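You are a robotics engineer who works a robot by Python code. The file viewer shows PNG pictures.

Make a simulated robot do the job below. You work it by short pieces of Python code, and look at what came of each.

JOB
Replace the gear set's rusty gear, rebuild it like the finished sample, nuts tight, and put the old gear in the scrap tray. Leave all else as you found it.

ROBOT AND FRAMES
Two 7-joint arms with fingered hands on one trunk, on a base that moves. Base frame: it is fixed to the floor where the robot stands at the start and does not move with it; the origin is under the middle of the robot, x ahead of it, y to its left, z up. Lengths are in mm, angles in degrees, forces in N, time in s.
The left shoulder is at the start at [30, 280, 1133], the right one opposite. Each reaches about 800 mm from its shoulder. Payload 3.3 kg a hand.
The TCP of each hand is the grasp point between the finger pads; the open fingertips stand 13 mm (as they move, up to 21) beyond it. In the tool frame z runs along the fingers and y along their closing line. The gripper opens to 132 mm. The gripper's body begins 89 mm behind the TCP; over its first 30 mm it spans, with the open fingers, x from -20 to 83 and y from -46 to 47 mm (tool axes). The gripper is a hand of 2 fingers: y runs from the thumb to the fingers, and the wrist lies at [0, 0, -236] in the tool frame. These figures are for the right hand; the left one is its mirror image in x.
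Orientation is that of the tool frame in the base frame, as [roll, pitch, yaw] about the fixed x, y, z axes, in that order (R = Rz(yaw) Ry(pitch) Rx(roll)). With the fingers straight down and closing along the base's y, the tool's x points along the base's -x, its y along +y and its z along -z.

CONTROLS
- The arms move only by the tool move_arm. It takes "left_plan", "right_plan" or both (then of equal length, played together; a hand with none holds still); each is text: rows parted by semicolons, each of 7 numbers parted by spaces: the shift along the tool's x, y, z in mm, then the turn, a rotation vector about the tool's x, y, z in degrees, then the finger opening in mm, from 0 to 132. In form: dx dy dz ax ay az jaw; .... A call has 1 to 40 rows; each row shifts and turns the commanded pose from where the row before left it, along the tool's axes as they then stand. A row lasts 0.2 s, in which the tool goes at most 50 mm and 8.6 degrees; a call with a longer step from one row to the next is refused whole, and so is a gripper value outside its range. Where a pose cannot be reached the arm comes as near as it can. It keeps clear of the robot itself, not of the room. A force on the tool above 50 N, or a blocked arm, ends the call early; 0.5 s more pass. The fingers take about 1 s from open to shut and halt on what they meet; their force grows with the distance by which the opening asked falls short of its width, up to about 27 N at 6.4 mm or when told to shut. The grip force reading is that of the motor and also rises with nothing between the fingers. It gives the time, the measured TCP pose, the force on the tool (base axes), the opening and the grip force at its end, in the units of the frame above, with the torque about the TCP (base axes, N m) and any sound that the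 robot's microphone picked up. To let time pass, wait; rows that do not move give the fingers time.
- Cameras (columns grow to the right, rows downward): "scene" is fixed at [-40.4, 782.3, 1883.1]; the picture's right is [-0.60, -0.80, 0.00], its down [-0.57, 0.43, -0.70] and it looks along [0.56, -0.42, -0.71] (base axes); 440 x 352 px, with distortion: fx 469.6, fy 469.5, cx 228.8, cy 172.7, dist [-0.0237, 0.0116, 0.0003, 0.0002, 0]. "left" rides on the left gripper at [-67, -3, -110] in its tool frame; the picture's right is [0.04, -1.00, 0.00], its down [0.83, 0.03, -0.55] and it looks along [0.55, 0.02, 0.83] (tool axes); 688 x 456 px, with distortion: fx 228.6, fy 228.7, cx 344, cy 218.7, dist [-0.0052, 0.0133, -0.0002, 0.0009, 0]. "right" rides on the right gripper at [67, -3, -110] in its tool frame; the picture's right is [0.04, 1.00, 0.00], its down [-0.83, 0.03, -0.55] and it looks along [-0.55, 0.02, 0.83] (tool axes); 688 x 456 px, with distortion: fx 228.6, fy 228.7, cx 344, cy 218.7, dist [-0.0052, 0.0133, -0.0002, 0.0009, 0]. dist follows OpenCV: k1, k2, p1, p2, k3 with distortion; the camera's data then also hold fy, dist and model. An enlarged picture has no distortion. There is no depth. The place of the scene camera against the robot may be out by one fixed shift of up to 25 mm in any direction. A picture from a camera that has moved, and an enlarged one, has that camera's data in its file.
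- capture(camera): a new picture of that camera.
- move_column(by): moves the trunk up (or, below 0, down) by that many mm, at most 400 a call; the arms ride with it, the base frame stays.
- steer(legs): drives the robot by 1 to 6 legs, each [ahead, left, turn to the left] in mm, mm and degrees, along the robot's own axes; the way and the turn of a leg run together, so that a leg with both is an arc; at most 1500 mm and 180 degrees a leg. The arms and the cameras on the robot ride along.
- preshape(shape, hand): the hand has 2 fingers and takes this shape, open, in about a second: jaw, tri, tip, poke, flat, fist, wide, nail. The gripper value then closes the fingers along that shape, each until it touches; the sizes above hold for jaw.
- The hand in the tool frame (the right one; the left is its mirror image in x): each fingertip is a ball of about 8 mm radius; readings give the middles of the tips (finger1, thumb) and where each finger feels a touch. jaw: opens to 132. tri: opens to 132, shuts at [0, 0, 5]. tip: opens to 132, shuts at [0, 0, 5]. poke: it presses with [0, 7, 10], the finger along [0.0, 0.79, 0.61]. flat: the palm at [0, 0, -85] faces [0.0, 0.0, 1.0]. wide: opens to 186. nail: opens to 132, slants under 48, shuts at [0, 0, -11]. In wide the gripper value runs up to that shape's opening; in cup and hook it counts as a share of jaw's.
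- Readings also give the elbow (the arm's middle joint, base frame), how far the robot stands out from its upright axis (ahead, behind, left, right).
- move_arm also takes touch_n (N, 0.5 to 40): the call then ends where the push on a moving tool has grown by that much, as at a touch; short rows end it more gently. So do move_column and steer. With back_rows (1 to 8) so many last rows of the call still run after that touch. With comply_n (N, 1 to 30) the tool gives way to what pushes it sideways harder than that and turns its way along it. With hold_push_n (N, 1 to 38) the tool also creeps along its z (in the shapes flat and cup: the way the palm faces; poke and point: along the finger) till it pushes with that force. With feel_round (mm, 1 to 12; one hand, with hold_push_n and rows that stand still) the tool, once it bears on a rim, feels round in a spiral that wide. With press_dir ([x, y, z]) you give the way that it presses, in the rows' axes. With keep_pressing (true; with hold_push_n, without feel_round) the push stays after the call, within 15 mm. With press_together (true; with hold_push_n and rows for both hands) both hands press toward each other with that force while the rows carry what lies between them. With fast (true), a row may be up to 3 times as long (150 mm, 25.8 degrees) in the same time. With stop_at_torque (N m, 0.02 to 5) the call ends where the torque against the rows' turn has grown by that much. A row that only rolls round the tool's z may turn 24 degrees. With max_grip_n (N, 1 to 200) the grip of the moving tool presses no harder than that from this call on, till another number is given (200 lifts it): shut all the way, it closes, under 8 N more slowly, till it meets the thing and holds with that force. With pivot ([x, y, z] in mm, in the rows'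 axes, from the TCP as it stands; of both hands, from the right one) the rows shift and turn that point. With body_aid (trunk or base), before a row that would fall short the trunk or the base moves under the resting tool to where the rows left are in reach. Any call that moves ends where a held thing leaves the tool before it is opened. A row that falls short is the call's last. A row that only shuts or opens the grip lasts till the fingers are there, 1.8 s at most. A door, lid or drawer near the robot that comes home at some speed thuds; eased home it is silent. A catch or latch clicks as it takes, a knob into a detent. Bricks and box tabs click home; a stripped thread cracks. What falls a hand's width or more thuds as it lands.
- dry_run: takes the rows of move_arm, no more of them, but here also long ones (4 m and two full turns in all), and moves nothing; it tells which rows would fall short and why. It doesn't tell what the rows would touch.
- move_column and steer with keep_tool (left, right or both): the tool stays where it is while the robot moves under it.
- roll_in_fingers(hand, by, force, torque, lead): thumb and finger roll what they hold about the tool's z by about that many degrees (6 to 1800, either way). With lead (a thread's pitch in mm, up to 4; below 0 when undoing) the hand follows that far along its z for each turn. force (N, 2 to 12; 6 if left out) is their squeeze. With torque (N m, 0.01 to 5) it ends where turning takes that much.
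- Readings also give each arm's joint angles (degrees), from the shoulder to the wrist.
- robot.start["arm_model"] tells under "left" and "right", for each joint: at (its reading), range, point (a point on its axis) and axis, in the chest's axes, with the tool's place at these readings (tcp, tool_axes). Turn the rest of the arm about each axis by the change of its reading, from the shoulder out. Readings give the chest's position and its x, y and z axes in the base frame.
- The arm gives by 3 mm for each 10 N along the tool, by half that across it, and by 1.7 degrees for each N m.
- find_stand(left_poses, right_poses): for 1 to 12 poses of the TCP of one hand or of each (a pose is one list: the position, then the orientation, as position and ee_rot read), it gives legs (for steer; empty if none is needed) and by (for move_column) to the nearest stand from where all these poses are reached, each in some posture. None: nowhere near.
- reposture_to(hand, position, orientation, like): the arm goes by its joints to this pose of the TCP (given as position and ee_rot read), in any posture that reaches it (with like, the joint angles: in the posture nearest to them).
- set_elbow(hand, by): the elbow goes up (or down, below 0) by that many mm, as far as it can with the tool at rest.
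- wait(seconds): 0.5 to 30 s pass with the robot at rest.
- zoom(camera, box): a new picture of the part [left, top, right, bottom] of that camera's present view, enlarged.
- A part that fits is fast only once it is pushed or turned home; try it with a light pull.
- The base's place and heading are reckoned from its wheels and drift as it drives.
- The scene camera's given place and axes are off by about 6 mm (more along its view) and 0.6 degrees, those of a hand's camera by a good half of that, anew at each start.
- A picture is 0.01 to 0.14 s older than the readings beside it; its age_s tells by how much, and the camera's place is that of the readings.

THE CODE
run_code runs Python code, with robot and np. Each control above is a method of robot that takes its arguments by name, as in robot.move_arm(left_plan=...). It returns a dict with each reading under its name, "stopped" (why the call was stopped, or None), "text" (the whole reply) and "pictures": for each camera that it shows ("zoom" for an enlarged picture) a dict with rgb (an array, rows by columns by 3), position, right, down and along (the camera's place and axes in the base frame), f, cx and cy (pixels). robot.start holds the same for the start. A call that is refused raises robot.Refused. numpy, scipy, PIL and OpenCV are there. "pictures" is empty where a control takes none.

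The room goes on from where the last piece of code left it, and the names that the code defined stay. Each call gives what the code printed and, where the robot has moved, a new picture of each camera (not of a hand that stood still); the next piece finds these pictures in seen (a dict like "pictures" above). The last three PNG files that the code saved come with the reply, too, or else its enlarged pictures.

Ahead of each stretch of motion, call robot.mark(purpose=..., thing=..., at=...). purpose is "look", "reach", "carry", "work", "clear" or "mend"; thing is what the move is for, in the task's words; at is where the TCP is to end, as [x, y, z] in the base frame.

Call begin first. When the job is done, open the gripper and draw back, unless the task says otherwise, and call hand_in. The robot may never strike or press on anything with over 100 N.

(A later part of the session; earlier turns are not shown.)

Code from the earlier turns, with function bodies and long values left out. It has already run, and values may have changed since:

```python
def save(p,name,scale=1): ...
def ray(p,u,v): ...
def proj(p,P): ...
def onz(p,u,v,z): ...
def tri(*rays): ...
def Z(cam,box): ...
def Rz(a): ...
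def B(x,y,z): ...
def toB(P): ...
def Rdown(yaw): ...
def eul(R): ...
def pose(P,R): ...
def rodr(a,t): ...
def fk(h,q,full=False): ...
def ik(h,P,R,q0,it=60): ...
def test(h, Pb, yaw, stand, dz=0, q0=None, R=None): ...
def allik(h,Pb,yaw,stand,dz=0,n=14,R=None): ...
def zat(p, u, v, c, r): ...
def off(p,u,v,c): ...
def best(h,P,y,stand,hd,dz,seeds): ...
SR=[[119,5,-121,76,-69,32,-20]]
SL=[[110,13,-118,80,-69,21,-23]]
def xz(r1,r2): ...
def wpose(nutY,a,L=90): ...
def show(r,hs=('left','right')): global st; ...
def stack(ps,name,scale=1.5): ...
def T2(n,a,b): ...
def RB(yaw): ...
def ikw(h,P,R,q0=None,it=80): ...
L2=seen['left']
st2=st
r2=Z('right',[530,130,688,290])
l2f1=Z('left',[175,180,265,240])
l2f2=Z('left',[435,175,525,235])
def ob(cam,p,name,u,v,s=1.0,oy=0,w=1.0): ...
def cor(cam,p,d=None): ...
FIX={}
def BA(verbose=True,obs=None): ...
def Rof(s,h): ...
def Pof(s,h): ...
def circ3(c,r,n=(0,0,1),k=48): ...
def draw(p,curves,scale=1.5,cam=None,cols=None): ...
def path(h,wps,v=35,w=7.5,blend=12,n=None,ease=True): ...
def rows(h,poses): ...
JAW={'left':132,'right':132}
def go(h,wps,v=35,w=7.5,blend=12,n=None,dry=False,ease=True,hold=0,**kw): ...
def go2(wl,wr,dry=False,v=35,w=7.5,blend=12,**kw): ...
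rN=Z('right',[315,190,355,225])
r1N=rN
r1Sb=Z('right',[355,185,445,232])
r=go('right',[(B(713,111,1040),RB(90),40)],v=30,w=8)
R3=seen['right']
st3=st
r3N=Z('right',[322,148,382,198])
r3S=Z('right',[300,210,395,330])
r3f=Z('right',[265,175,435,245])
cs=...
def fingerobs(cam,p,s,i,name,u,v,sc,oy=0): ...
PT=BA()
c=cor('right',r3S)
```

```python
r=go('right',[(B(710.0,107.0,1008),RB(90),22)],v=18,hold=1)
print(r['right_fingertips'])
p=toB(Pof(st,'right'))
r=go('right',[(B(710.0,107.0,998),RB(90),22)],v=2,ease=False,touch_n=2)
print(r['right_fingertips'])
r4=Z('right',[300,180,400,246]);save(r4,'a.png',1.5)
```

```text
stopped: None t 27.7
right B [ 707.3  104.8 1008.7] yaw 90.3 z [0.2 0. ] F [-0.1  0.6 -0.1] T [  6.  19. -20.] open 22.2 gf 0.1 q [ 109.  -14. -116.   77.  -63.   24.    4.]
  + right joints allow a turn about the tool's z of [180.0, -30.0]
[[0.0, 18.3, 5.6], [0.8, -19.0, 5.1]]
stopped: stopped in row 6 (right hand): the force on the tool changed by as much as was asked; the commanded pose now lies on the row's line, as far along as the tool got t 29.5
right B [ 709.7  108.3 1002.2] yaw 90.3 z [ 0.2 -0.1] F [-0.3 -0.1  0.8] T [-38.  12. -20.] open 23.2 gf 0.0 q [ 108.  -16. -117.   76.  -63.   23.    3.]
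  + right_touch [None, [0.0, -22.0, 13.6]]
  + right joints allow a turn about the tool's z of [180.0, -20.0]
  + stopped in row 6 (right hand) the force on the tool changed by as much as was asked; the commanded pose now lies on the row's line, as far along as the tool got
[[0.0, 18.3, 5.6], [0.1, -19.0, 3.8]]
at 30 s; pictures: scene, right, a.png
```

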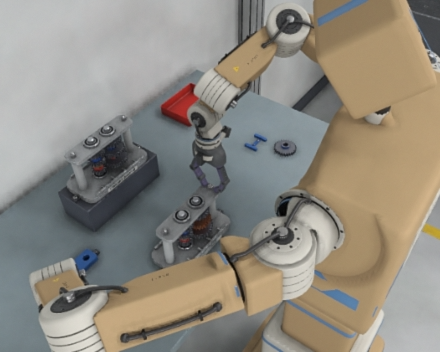

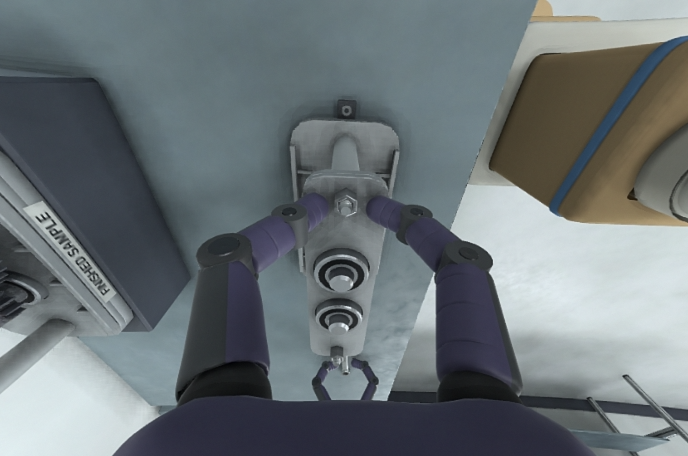

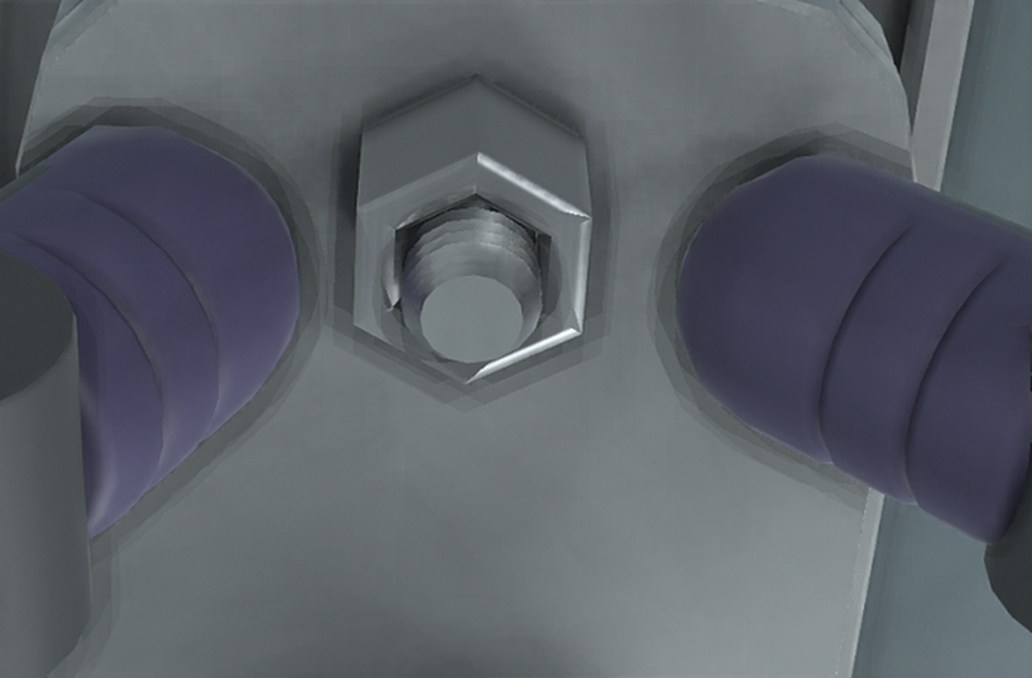

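```python
c=cor('right',r4)
print(toB(onz(c,471/1.5,319/1.5,1002.8)),toB(onz(c,473/1.5,268/1.5,997.8)))
print('tips',[toB(Pof(st,'right')+Rof(st,'right')@np.array(t)) for t in st['right_fingertips']])
print(toB(onz(c,299/1.5,290/1.5,997)),toB(onz(c,678/1.5,300/1.5,997)))
def campose(cam,p):
    # tool pose from a picture's camera pose
    p0=robot.start['pictures'][cam];A0=np.array([p0['right'],p0['down'],p0['along']]).T
    Rm=Rof(robot.start,cam).T@A0;tm=Rof(robot.start,cam).T@(p0['position']-Pof(robot.start,cam))
    A=np.array([p['right'],p['down'],p['along']]).T;R=A@Rm.T
    return p['position']-R@tm,R
for p in (r4,seen['right'],r3N,R3,r1N): print(toB(campose('right',p)[0]))
print(toB(Pof(st3,'right')))
```

```text
[ 710.4  106.2 1002.8] [710.3 106.  997.8]
tips [array([691.4, 108.2, 996.5]), array([728.7, 108.3, 998.5])]
[719.9 108.3 997. ] [698.7 108.  997. ]
[ 707.2  111.9 1001.5]
[ 707.2  111.9 1001.5]
[ 712.   115.2 1039.8]
[ 712.   115.2 1039.8]
[ 620.2  119.7 1155.5]
[ 714.5  111.  1039.4]
at 30 s; pictures: none, as the robot has not moved
```

```python
def mount(cam,p,s):
    A=np.array([p['right'],p['down'],p['along']]).T;R=Rof(s,cam)
    return np.round(R.T@(p['position']-Pof(s,cam)),1),np.round((R.T@A).T.ravel(),3).tolist()
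print(mount('right',robot.start['pictures']['right'],robot.start))
print(mount('right',r2,st2))
print(mount('right',R3,st3));print(mount('right',r3N,st3))
print(mount('right',r4,st))
print(mount('left',robot.start['pictures']['left'],robot.start))
print(mount('left',L2,st2))
print(mount('left',robot.capture(camera='left')['pictures']['left'],st))
print(st['text'])
print(st['pictures'].keys())
```

```text
(array([  70. ,   -4.1, -109.9]), [0.043, 0.999, -0.0, -0.832, 0.035, -0.554, -0.554, 0.024, 0.832])
(array([  68.6,   -3.1, -109. ]), [0.043, 0.999, 0.002, -0.832, 0.037, -0.553, -0.553, 0.022, 0.833])
(array([  65.8,   -1.7, -110.4]), [0.043, 0.999, -0.001, -0.831, 0.035, -0.555, -0.554, 0.025, 0.832])
(array([  65.8,   -1.7, -110.4]), [0.043, 0.999, -0.001, -0.831, 0.035, -0.555, -0.554, 0.025, 0.832])
(array([  66.3,   -1.6, -109.4]), [0.041, 0.999, -0.001, -0.832, 0.034, -0.553, -0.553, 0.023, 0.833])
(array([ -66.8,   -3.5, -111.2]), [0.041, -0.999, 0.002, 0.834, 0.033, -0.551, 0.551, 0.025, 0.834])
(array([ -67.3,   -2.8, -110.4]), [0.041, -0.999, -0.002, 0.831, 0.035, -0.555, 0.555, 0.021, 0.832])
(array([ -68.4,   -3.4, -111.4]), [0.041, -0.999, 0.0, 0.833, 0.034, -0.553, 0.552, 0.023, 0.833])
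clock: 29.5
left_position: [485.5, 746.4, 859.7]
left_ee_rot: [-179.8, -0.2, -67.8]
left_force: [0.3, 0.2, -1.0]
left_wrist_torque: [0.01, 0.02, -0.01]
left_opening: 24.0
left_gripper_force: 0.1
left_shape: nail
left_fingertips: [[-0.6, 19.6, -10.9], [0.6, -21.5, -11.5]]
left_joint angles: [86.2, 58.3, -120.1, 86.5, -55.9, -0.4, -57.1]
left_elbow: [312.2, 748.7, 1283.6]
right_position: [643.7, 317.8, 1002.2]
right_ee_rot: [-179.8, -0.1, -72.1]
right_force: [-0.3, -0.2, 0.8]
right_wrist_torque: [-0.04, 0.0, -0.02]
right_opening: 23.2
right_gripper_force: 0.0
right_shape: tip
right_fingertips: [[0.0, 18.3, 5.6], [0.1, -19.0, 3.8]]
right_touch: [-, [0.0, -22.0, 13.6]]
right_joint angles: [107.6, -15.5, -117.2, 75.6, -62.6, 23.4, 2.9]
right_elbow: [615.6, 115.7, 1378.7]
right joints allow a turn about the tool's z of: [180.0, -20.0]
trunk travel left (down, up): [-589.0, 171.0]
robot x, y, heading: [289.3, 197.5, 17.9]
stands out: [436.0, 290.0, 587.0, 341.0]
chest position: [293.6, 202.2, 1308.1]
chest axes: [[0.9514, 0.3079, -0.0095], [-0.3079, 0.9514, -0.0024], [0.0083, 0.0053, 1.0]]
stopped in row 6 (right hand): the force on the tool changed by as much as was asked; the commanded pose now lies on the row's line, as far along as the tool got
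dict_keys([])
at 30 s; pictures: none, as the robot has not moved
```

```python
def orth(A):
    U,_,V=np.linalg.svd(A);return U@V
MNT={'right':(np.array([67,-3,-110.]),orth(np.array([[0.0425,0.999,0],[-0.832,0.035,-0.554],[-0.554,0.0235,0.832]]).T)),
     'left':(np.array([-67,-3,-110.]),orth(np.array([[0.0415,-0.999,0],[0.832,0.034,-0.553],[0.553,0.023,0.833]]).T))}
def tool(cam,p):
    A=orth(np.array([p['right'],p['down'],p['along']]).T);R=A@MNT[cam][1].T
    return np.array(p['position'])-R@MNT[cam][0],R
for n,cam,p,s,i in (('f_r3t','right',r3f,st3,1),('f_r3f','right',r3f,st3,0),('f_l2f','left',l2f1,st2,0),('f_l2t','left',l2f2,st2,1)):
    P,R=tool(cam,p);FIX[n]=(P+R@np.array(s[cam+'_fingertips'][i]),0.5)
ob('right',r4,'studR',471,319,1.5);ob('right',r4,'nutRtop',473,268,1.5)
PT=BA()
P,R=tool('right',r4);print('tool',toB(P))
c=cor('right',r4)
for u,v,z in ((471,319,PT['studR'][2]),(473,268,PT['nutRtop'][2]),(299,290,P[2]-5),(678,300,P[2]-5)): print(R.T@(onz(c,u/1.5,v/1.5,z)-P))
```

```text
left [ 1.13 -0.28 -1.51 -0.03  0.09 -0.15]
right [-1.78 -0.98 -0.54  0.14  0.04  0.31]
scene [-0. -0.  0.  0. -0. -0.]
  13 [694.2 502.8 867. ] r0.1 l0.1 l0.0
  brR [709.5 167.7 995.6] r0.1 r0.1
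  f_l2f [615.3 560.6 984.4] l0.0
  f_l2t [764.3 573.7 985. ] l0.1
  f_r3f [ 685.6  112.1 1035. ] r0.1
  f_r3t [ 740.8  112.  1034.9] r0.1
  nutRb [702.5 103.6 989.9] r0.1 r0.0
  nutRc [702.6 103.7 999.2] r0.0 r0.0
  nutRtop [709.2 107.2 998.7] r0.3 r0.3 r0.3
  ring [684.4 621.3 870.5] r0.3 l0.4 l0.1
  shL [ 709.8  222.4 1005.2] r0.1 r0.1
  shR [ 709.5  167.3 1005. ] r0.2 r0.1
  studR [ 709.2  107.3 1003.8] r0.1 r0.4 r0.3
  thFar [704.1 477.9 865.9] r0.5 l0.5 l0.4
  thNear [690.9 473.  866.6] r0.5 l0.6 l0.6
  tipFar [709.4 464.8 866. ] r0.1 l0.2 l0.1
  tipNear [695.7 459.6 865.9] r0.1 l0.2 l0.1
tool [ 708.3  108.9 1001.5]
[ 1.9 -1.  -2.2]
[ 2.1 -0.9  2.8]
[ -1.  -10.6   5. ]
[-0.8 11.   5. ]
at 30 s; pictures: none, as the robot has not moved
```

```python
robot.mark(purpose='work',thing='right nut',at=B(710,107,1002).tolist())
r=show(robot.move_arm(right_plan='2.2 -1.1 -0.7 0 0 0 18; 0 0 0 0 0 0 0',max_grip_n=200),['right']);JAW['right']=0
print(r['right_fingertips'])
ra=Z('right',[300,180,400,246])
r=show(robot.move_arm(right_plan='; '.join(['0 0 0 0 0 -4 0']*5),stop_at_torque=0.6),['right'])
print(r['right_fingertips'])
rb=Z('right',[300,180,400,246]);stack([ra,rb],'a.png',1.3)
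```

```text
stopped: None t 30.5
right B [ 707.8  106.  1005.6] yaw 90.3 z [-0.3  0.3] F [-3.  -0.9  7.3] T [60. -9. 20.] open 15.6 gf 27.1 q [ 108.  -14. -117.   76.  -63.   24.    2.]
  + right_touch [[-2.2, 6.4, 9.9], [-0.3, -8.6, 8.6]]
  + right joints allow a turn about the tool's z of [180.0, -30.0]
[[0.0, 7.9, 1.8], [0.7, -8.4, 0.9]]
stopped: None t 32.0
right B [ 710.1  103.6 1005.1] yaw 110.3 z [-0.2  0. ] F [-2.4 -2.3  6.9] T [  0.   0. -70.] open 14.9 gf 26.9 q [ 110.  -16. -120.   77.  -58.   26.  -15.]
  + right_touch [[-2.8, 6.2, 9.9], [-1.7, -9.4, 9.0]]
  + right joints allow a turn about the tool's z of [200.0, -10.0]
[[0.0, 7.9, 1.8], [-0.1, -7.7, 1.9]]
at 32 s; pictures: scene, right, a.png
```

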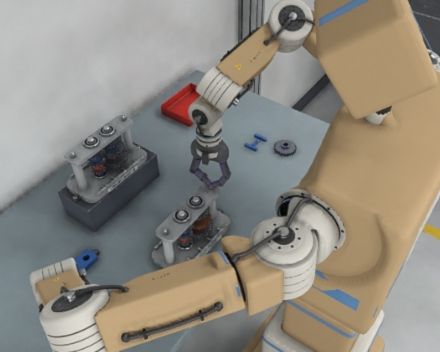

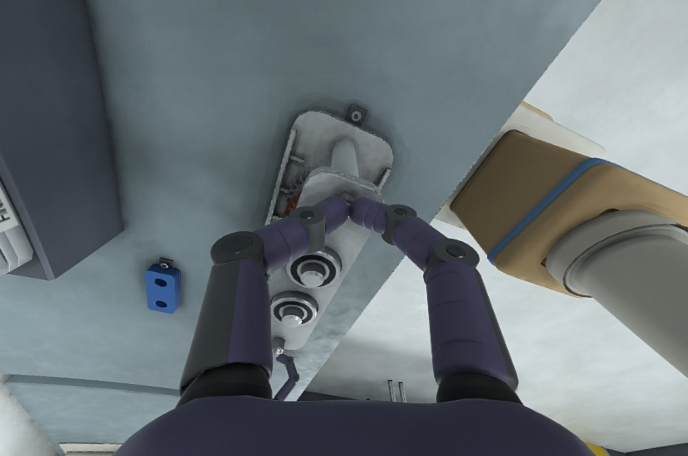

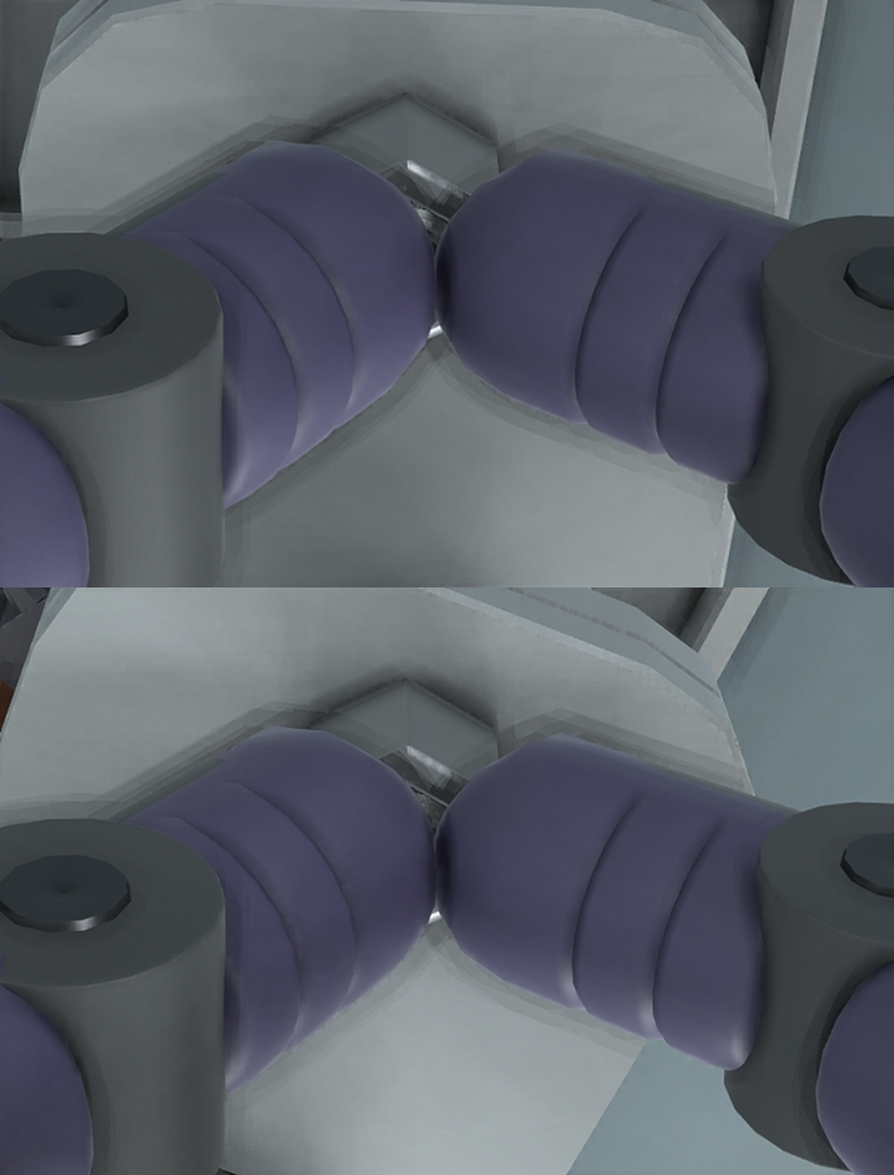

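```python
r=show(robot.move_arm(right_plan='0 0 0 0 0 0 19; 0 0 0 0 0 0 19'),['right']);JAW['right']=19
print(r['right_fingertips'])
def rel(cam,p,u,v,z,s=1.0,oy=0):
    P,R=tool(cam,p);X=onz(cor(cam,p),(u+.5)/s-.5,(v-oy+.5)/s-.5,z);return R.T@(X-P),toB(X)
ra=Z('right',[300,180,400,246]);save(ra,'a.png',1.5);print(toB(tool('right',ra)[0]))
```

```text
stopped: None t 34.0
right B [ 709.4  104.9 1005.9] yaw 110.3 z [-0.1  0.1] F [-0.7  0.2 -0.1] T [  7. -13. -10.] open 19.5 gf 0.0 q [ 110.  -15. -120.   78.  -58.   26.  -15.]
  + left_mean force [-0.2, -0.12, -0.07]
  + right_mean force [0.19, -0.89, 1.21]
  + right joints allow a turn about the tool's z of [200.0, -20.0]
[[-0.3, 18.8, 5.7], [-0.1, -18.7, 5.2]]
[ 708.3  104.1 1005.9]
at 34 s; pictures: scene, right, a.png
```

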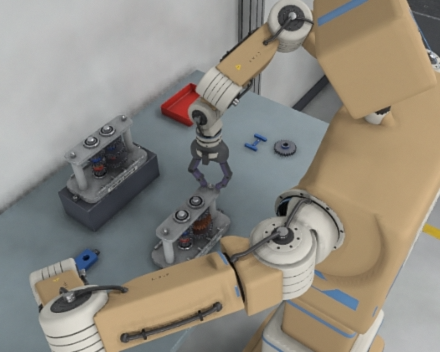

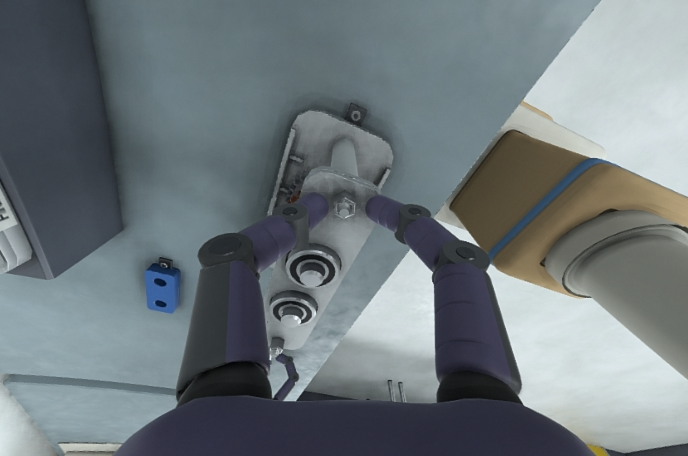

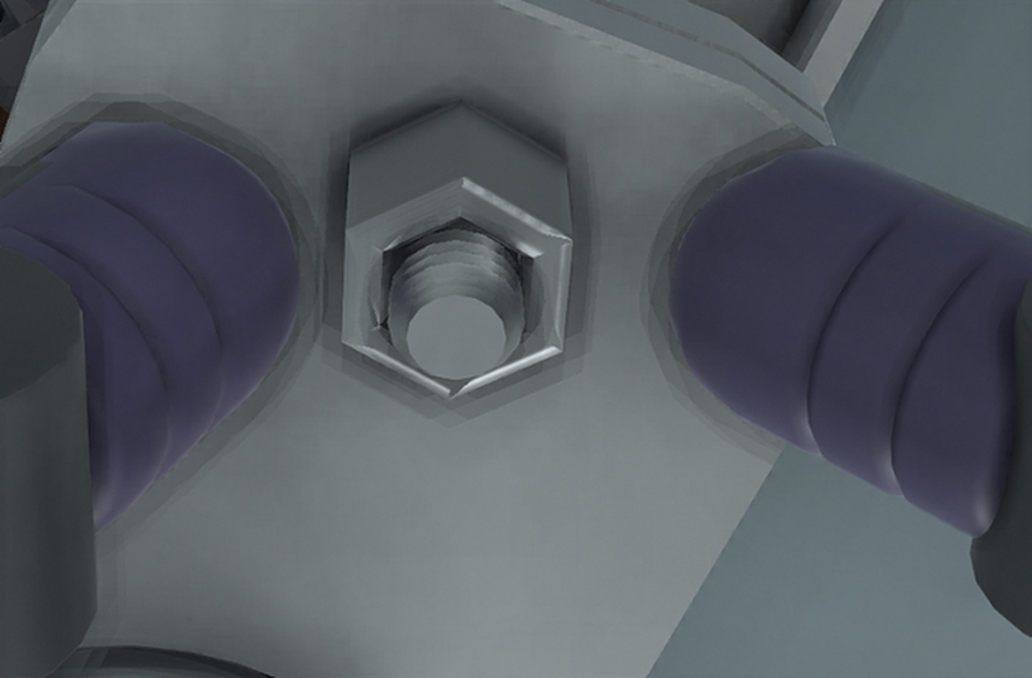

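```python
d,X=rel('right',ra,457,288,998.7,1.5);print(d,X)
r=show(robot.move_arm(right_plan='%.1f %.1f 3.2 0 0 0 19'%(d[0]+0.4,d[1])),['right'])
ra=Z('right',[300,180,400,246]);print(toB(tool('right',ra)[0]))
r=show(robot.roll_in_fingers(hand='right',by=-720,force=6,lead=-1.25),['right'])
print(r['right_fingertips'])
rb=Z('right',[300,180,400,246]);stack([ra,rb],'a.png',1.3);print(toB(tool('right',rb)[0]))
```

```text
[-1.8 -1.6  7.2] [709.2 106.3 998.7]
stopped: None t 34.7
right B [ 711.1  105.5 1001.8] yaw 110.2 z [-0.2  0. ] F [-1.6 -2.   7.8] T [-48.  47.  10.] open 20.7 gf 0.0 q [ 109.  -16. -121.   76.  -58.   26.  -16.]
  + right_touch [[0.7, 16.5, 13.7], [1.4, -19.6, 14.0]]
  + right joints allow a turn about the tool's z of [200.0, 0.0]
[ 710.6  106.4 1001.9]
stopped: the grip shut on nothing t 62.2
right B [ 708.   106.2 1015. ] yaw 90.3 z [-0.6  0.1] F [-0.4  0.3  0.3] T [-12. -38.   0.] open 0.3 gf 4.1 q [ 107.  -14. -112.   74.  -68.   23.   -0.]
  + fingers rolled -280.0
  + strokes 3
[[-0.2, 6.2, 4.3], [0.2, -5.9, 3.4]]
[ 707.6  106.5 1014.4]
at 62 s; pictures: scene, right, a.png
```

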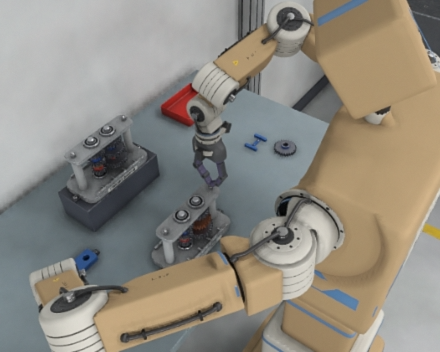

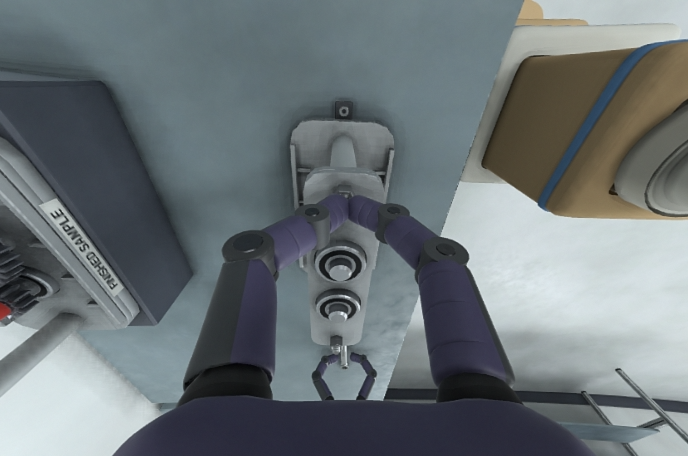

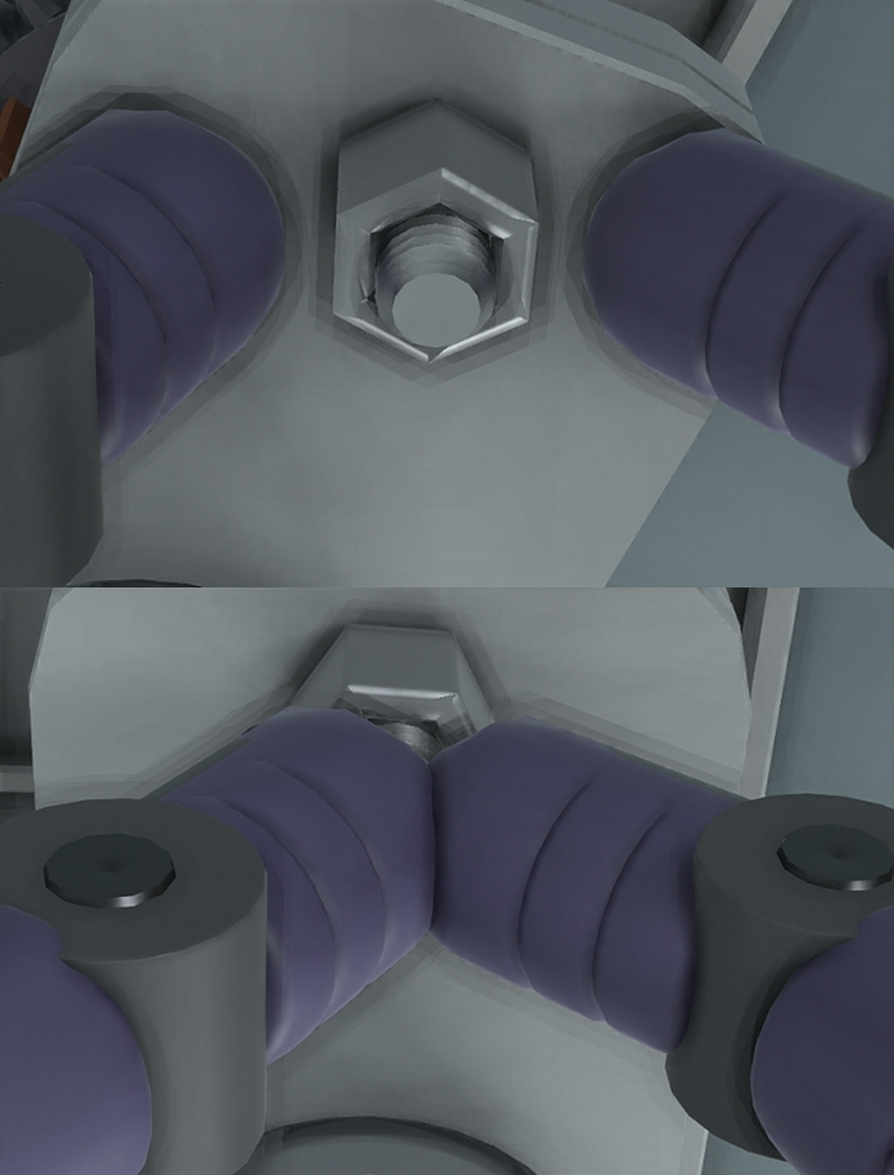

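```python
JAW['right']=0
for a in (-20,20):
    print(robot.dry_run(right_plan='; '.join(['0 0 0 0 0 %d 20'%a]*9))['text'])
print(st['text'])
```

```text
every row is in reach
right fingertips at the last pose, as now bent (base frame): [[649.0, 317.0, 1010.0], [637.0, 313.0, 1010.0]]
every row is in reach
right fingertips at the last pose, as now bent (base frame): [[649.0, 317.0, 1010.0], [637.0, 313.0, 1010.0]]
clock: 62.2
left_position: [485.5, 746.4, 859.8]
left_ee_rot: [-179.8, -0.2, -67.8]
left_force: [-0.3, -0.5, -0.2]
left_wrist_torque: [0.02, -0.01, -0.01]
left_opening: 24.0
left_gripper_force: 0.0
left_shape: nail
left_fingertips: [[-0.6, 19.6, -10.9], [0.6, -21.5, -11.5]]
left_joint angles: [86.2, 58.4, -120.1, 86.5, -55.9, -0.4, -57.1]
left_elbow: [313.2, 749.6, 1281.9]
right_position: [642.7, 315.3, 1015.0]
right_ee_rot: [179.4, 0.1, -72.1]
right_force: [-0.5, 0.2, 0.3]
right_wrist_torque: [0.0, -0.04, 0.0]
right_opening: 0.3
right_gripper_force: 4.1
right_shape: tip
right_fingertips: [[-0.2, 6.2, 4.3], [0.2, -5.9, 3.4]]
right_joint angles: [106.6, -14.0, -112.5, 74.5, -68.2, 22.6, -0.3]
right_elbow: [619.5, 112.3, 1375.5]
trunk travel left (down, up): [-589.0, 171.0]
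robot x, y, heading: [289.3, 197.5, 17.9]
stands out: [429.0, 290.0, 587.0, 340.0]
chest position: [293.3, 202.9, 1307.6]
chest axes: [[0.9514, 0.3079, -0.0096], [-0.3079, 0.9514, -0.0024], [0.0084, 0.0052, 1.0]]
fingers rolled: -280.0
strokes: 3
stopped: the grip shut on nothing
at 62 s; pictures: scene
```

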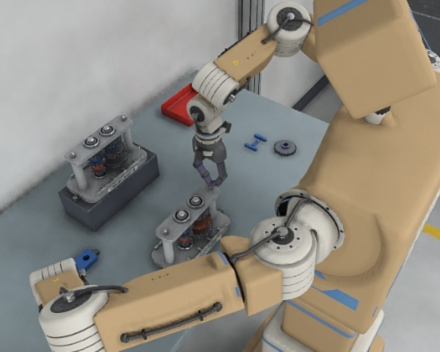

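```python
print(toB(st['chest position']))
tasks=[('gTop','right',(710,222,1040),90),('gLow','right',(710,167,925),90),('nutR','right',(710,107,1003),90),('new','right',(694,-255,870),30),('park','right',(680,-30,875),90),
('nutL','left',(710,284,1003),90),('plate','left',(710,195,990),90),('plateUp','left',(710,195,1040),90),('hold','left',(700,450,1040),90),('pL','left',(680,400,872),90),('wr','left',(690,545,865),90)]
for X in (336,360,380):
  for Y in (200,220,240):
    print(X,Y,[round(best(h,P,y,(X-6,Y),0,174,SR if h=='right' else SL)[0]) for n,h,P,y in tasks])
```

```text
[ 340.9  104.7 1307.6]
336 200 [3, 14, 18, 18, 17, 18, 7, 8, 14, 17, 18]
336 220 [8, 17, 18, 18, 17, 18, 3, 3, 15, 17, 18]
336 240 [12, 17, 18, 18, 17, 18, -24, -17, 16, 18, 18]
360 200 [5, 15, 19, 18, 17, 19, 9, 10, 14, 17, 17]
360 220 [9, 17, 19, 18, 17, 19, 5, 5, 15, 17, 17]
360 240 [13, 18, 18, 18, 17, 19, 0, 1, 16, 17, 17]
380 200 [6, 15, 19, 18, 17, 19, 10, 10, 15, 17, 17]
380 220 [10, 17, 19, 18, 17, 19, 6, 6, 15, 17, 17]
380 240 [14, 18, 19, 18, 17, 19, 1, 2, 16, 17, 17]
at 62 s; pictures: none, as the robot has not moved
```

```python
robot.mark(purpose='reach',thing='left nut',at=B(710,284,990).tolist())
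wl=[(B(689,560,940),None,24),(B(700,440,1040),RB(92),24),(B(710,284,1040),RB(90),24)]
r=go('left',wl,v=38,blend=50)
L5=Z('left',[300,150,400,216]);L5b=Z('left',[295,215,405,345])
robot.mark(purpose='reach',thing='right nut',at=B(710,107,1003).tolist())
r=show(robot.steer(legs=[[34,111,0]],keep_tool='both'))
print(r['robot x, y, heading'],toB(r['chest position']))
save(L5,'a.png',1.5);save(L5b,'b.png',1.5)
```

```text
stopped: None t 65.0
left B [ 712.1  283.6 1044.2] yaw 90.0 z [0.2 0.3] F [ 0.2  1.  -0.8] T [  7. -13.  20.] open 24.2 gf 0.0 q [ 114.   20. -115.  105.  -69.   17.   -6.]
  + left joints allow a turn about the tool's z of [170.0, -180.0]
stopped: None t 68.6
left B [ 712.   284.1 1044.3] yaw 90.0 z [0.1 0.3] F [-0.3  0.6  0.5] T [  6.  19. -20.] open 24.2 gf 0.1 q [ 111.    2. -107.  100.  -70.   18.    8.]
right B [ 707.9  106.6 1015.3] yaw 90.2 z [-0.6  0.2] F [0.1 1.1 0.9] T [ 13. -57.  10.] open 0.1 gf 15.4 q [ 107.    9. -109.  107.  -69.   12.    7.]
[288.1, 315.8, 17.9] [ 375.1  214.  1307.9]
at 69 s; pictures: scene, left, a.png, b.png
```

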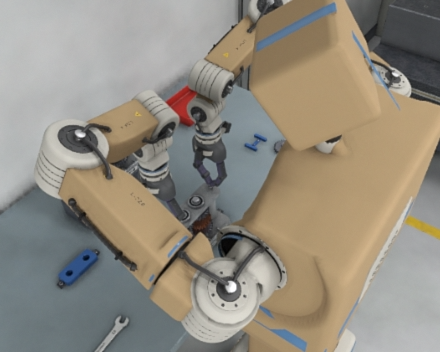

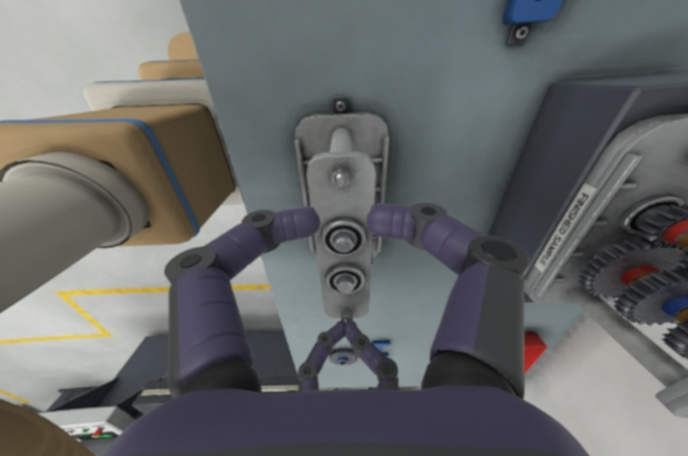

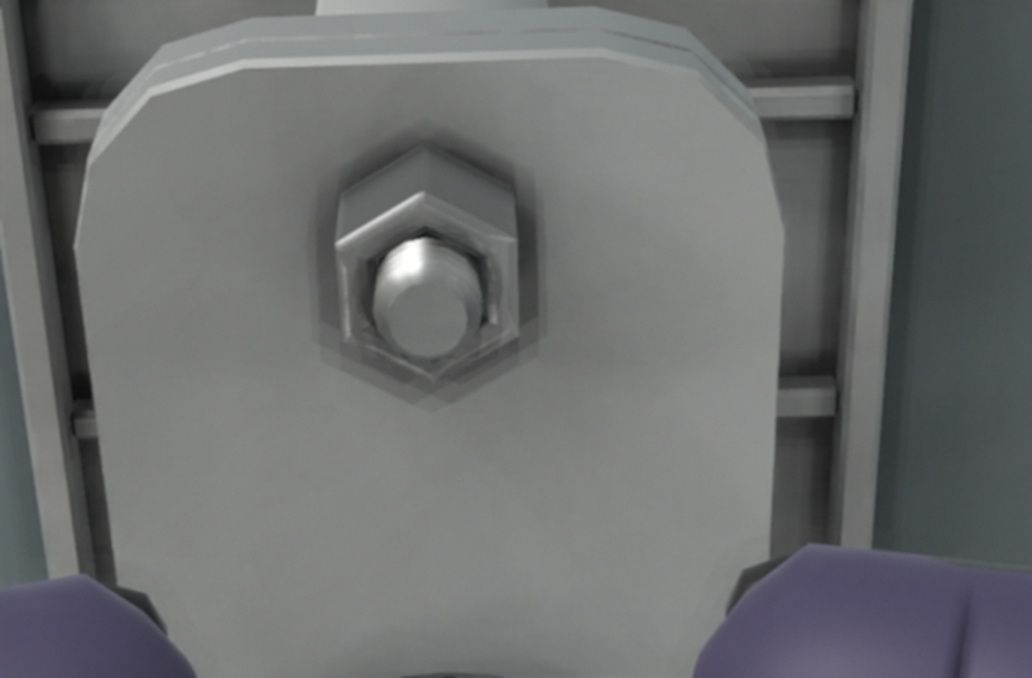

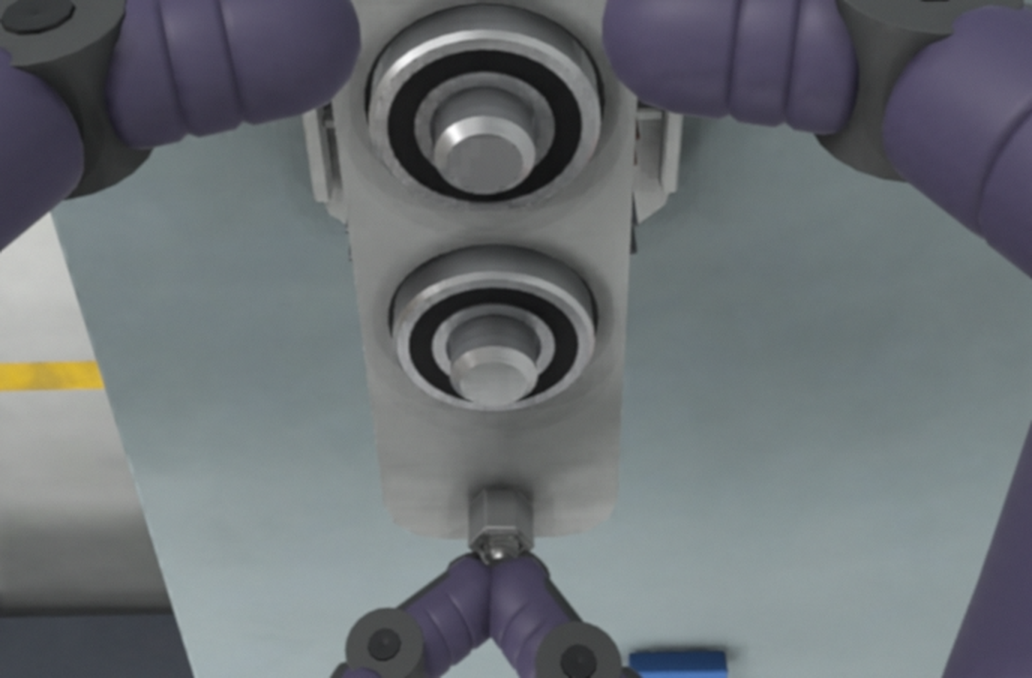

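```python
ob('left',L5,'studL',429,316,1.5);ob('right',r3S,'studL',656,874,2)
ob('left',L5b,'shL',484,160,1.5);ob('left',L5b,'shR',494,378,1.5);ob('left',L5b,'brR',494,346,1.5)
PT=BA()
L6=Z('left',[300,150,400,216]);L6b=Z('left',[295,215,405,345]);R6b=Z('right',[295,225,395,360])
r=go('right',[(B(709.3,107,1009),RB(90),20)],v=10,n=2)
R6=Z('right',[300,170,400,236]);L6c=Z('left',[327,300,367,335])
stack([L6,R6],'a.png',1.3);stack([L6b,R6b],'b.png',1.5);save(L6c,'c.png')
```

```text
left [-0.03 -0.44 -1.54 -0.17  0.09 -0.02]
right [-2.32 -0.98 -0.89  0.2   0.15  0.34]
scene [ 0.  0.  0.  0.  0. -0.]
  13 [693.1 502.8 868.1] r0.2 l0.1 l0.1
  brR [709.7 167.7 995.5] r0.5 r0.0 l0.3
  f_l2f [614.6 560.8 984.7] l0.3
  f_l2t [763.6 573.3 984.9] l0.4
  f_r3f [ 685.7  112.1 1035. ] r0.1
  f_r3t [ 741.1  111.9 1034.9] r0.2
  nutRb [702.6 103.7 989. ] r0.1 r0.0
  nutRc [702.7 103.7 998.4] r0.1 r0.0
  nutRtop [709.4 107.3 998. ] r0.2 r0.3 r0.2
  ring [683.5 621.  871.9] r0.5 l0.3 l0.1
  shL [ 710.1  223.  1004.4] r0.2 r0.2 l0.1
  shR [ 709.7  167.9 1003.9] r0.4 r0.2 l0.2
  studL [ 710.6  283.3 1002.9] l0.3 r0.4
  studR [ 709.4  107.4 1003.1] r0.1 r0.3 r0.2
  thFar [703. 478. 867.] r0.3 l0.5 l0.4
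  thNear [689.8 473.1 867.7] r0.7 l0.6 l0.7
  tipFar [708.2 464.8 867.1] r0.1 l0.2 l0.0
  tipNear [694.6 459.7 867. ] r0.2 l0.2 l0.1
stopped: None t 70.1
right B [ 711.2  107.4 1009.7] yaw 90.3 z [ 0.  -0.1] F [ 0.2  0.7 -0.9] T [-16.  16. -20.] open 19.3 gf 0.1 q [ 106.    9. -110.  106.  -69.   10.    7.]
  + right joints allow a turn about the tool's z of [170.0, -190.0]
at 70 s; pictures: scene, right, a.png, b.png, c.png
```

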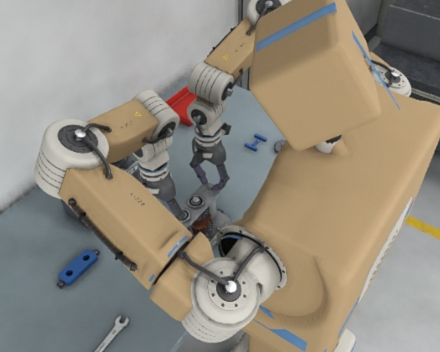

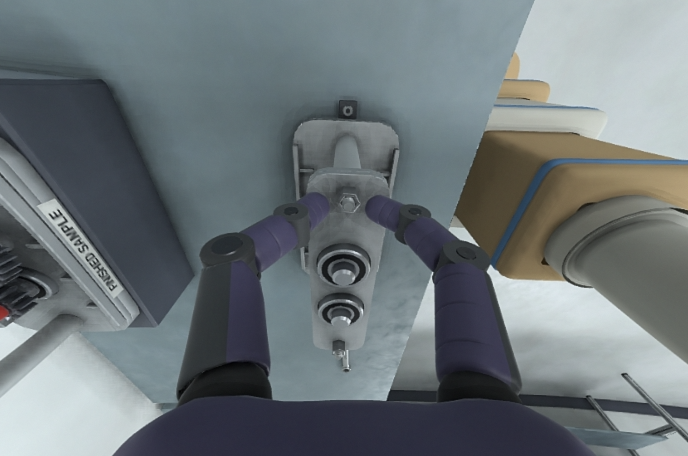

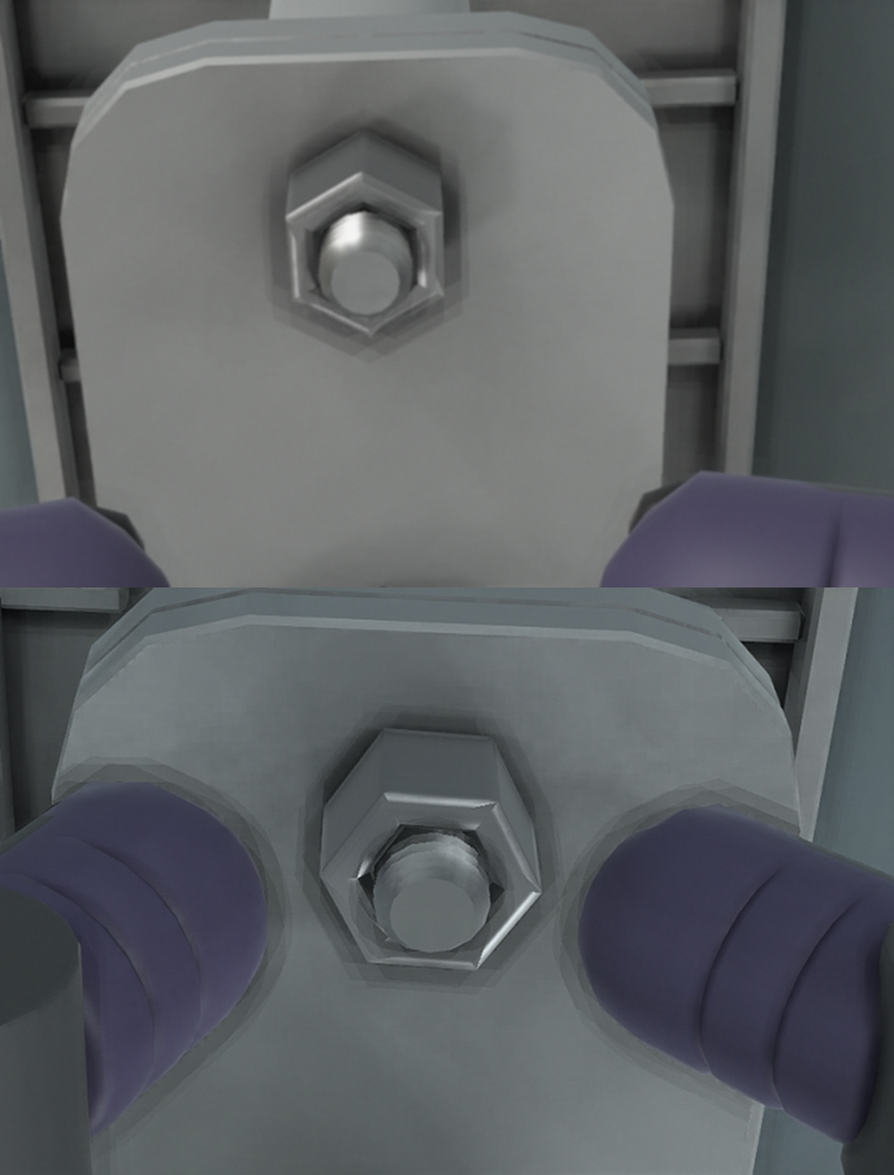

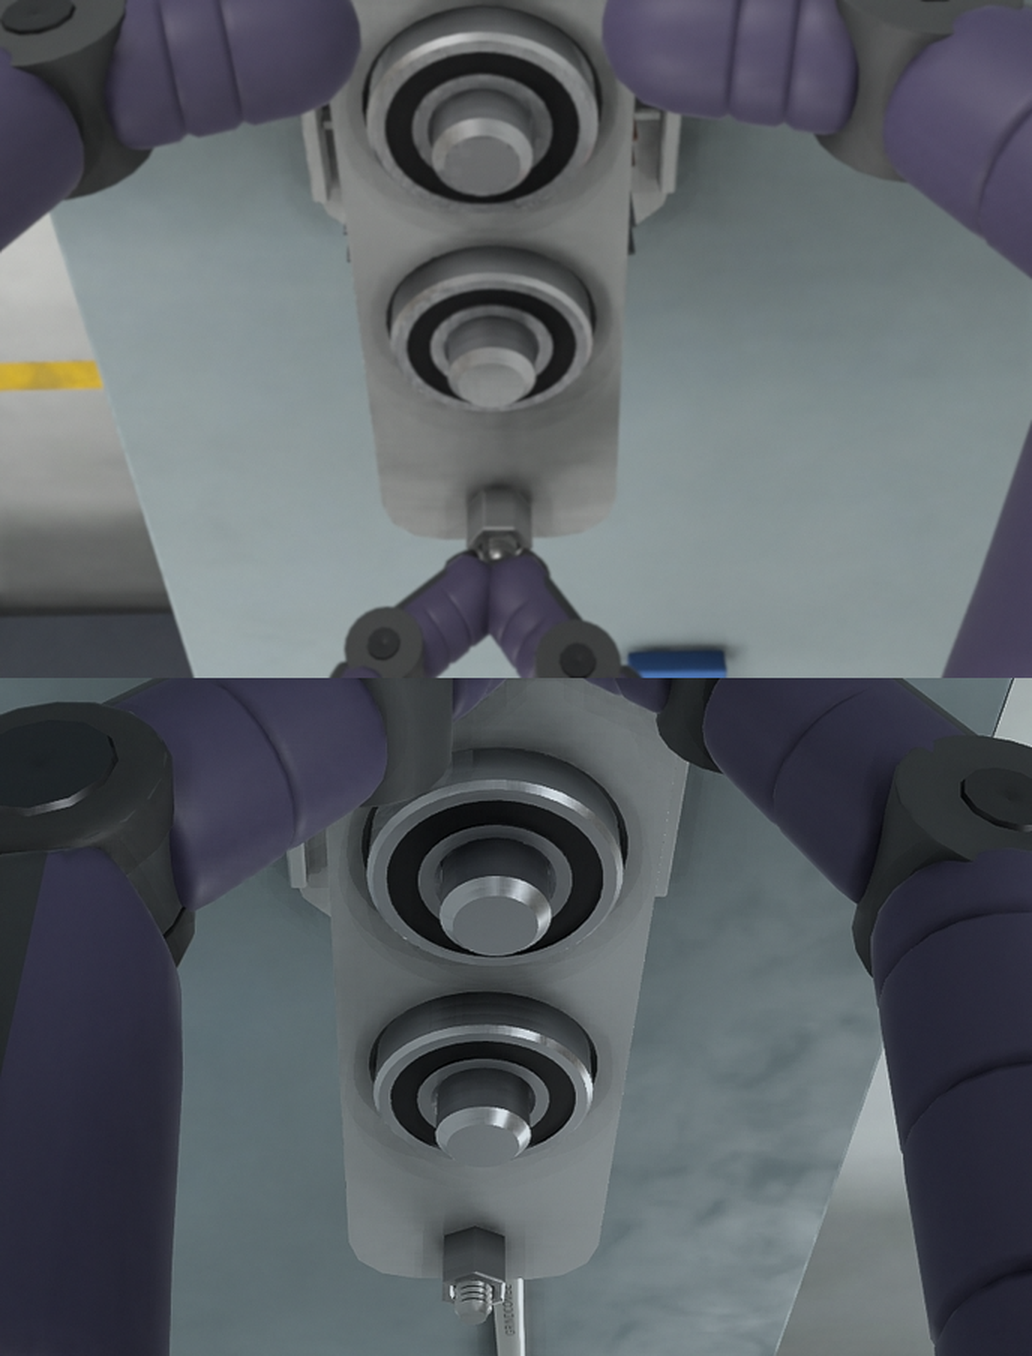

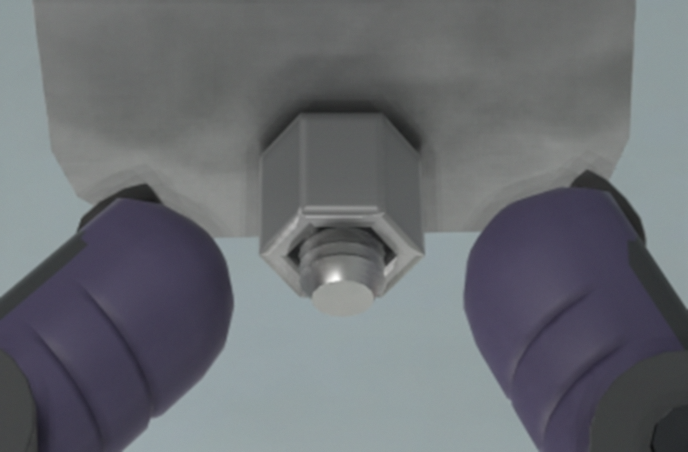

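```python
print(rel('right',R6,430,919,1003,1.3,587),toB(tool('right',R6)[0]))
print(rel('left',L6,365,280,1003,1.3),toB(tool('left',L6)[0]))
print(rel('left',L6b,482,162,1004.2,1.5)[1],rel('left',L6b,492,379,1004.2,1.5)[1],rel('left',L6c,344,298,1003)[1])
print(rel('right',R6b,496,925,1004.2,1.5,678)[1],rel('right',R6b,483,1143,1004.2,1.5,678)[1])
def spin(h,deg,dz,jaw,step=23):
    n=int(np.ceil(abs(deg)/step));return ['0 0 %.3f 0 0 %.2f %.1f'%(dz/n,deg/n,jaw)]*n
def mv(h,rws,**kw):
    r=robot.move_arm(**{h+'_plan':'; '.join(rws)},**kw);JAW[h]=float(rws[-1].split()[-1]);return show(r,[h])
robot.mark(purpose='work',thing='right nut',at=B(709.5,107,1004).tolist())
d,_=rel('right',R6,430,919,1003,1.3,587)
rws=['%.1f %.1f 0 0 0 0 22'%(d[0]+0.4,d[1])]+spin('right',150,5.5,22)
r=mv('right',rws)
ra=Z('right',[300,170,400,236]);la=Z('left',[327,300,367,335]);stack([ra,la],'a.png',1.3);print(toB(tool('right',ra)[0]))
```

```text
(array([0.4, 0.2, 4.8]), array([ 710.3,  106.7, 1003. ])) [ 710.6  107.1 1007.8]
(array([ 1.1,  2. , 41.4]), array([ 711.4,  284.4, 1003. ])) [ 713.4  285.2 1044.4]
[ 710.9  224.6 1004.2] [ 710.6  170.9 1004.2] [ 710.2  108.3 1003. ]
[ 709.1  168.7 1004.2] [ 709.5  223.7 1004.2]
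stopped: None t 72.2
right B [ 708.9  107.6 1001.5] yaw -60.4 z [ 0.2 -0.1] F [0.4 0.5 0.8] T [ 3. 10. 10.] open 20.9 gf 0.0 q [ 104.    9. -108.  106.  -71.    9.  157.]
  + right_touch [None, [2.0, -21.7, 15.6]]
  + right joints allow a turn about the tool's z of [20.0, -340.0]
[ 709.3  108.8 1001.9]
at 72 s; pictures: scene, right, a.png
```

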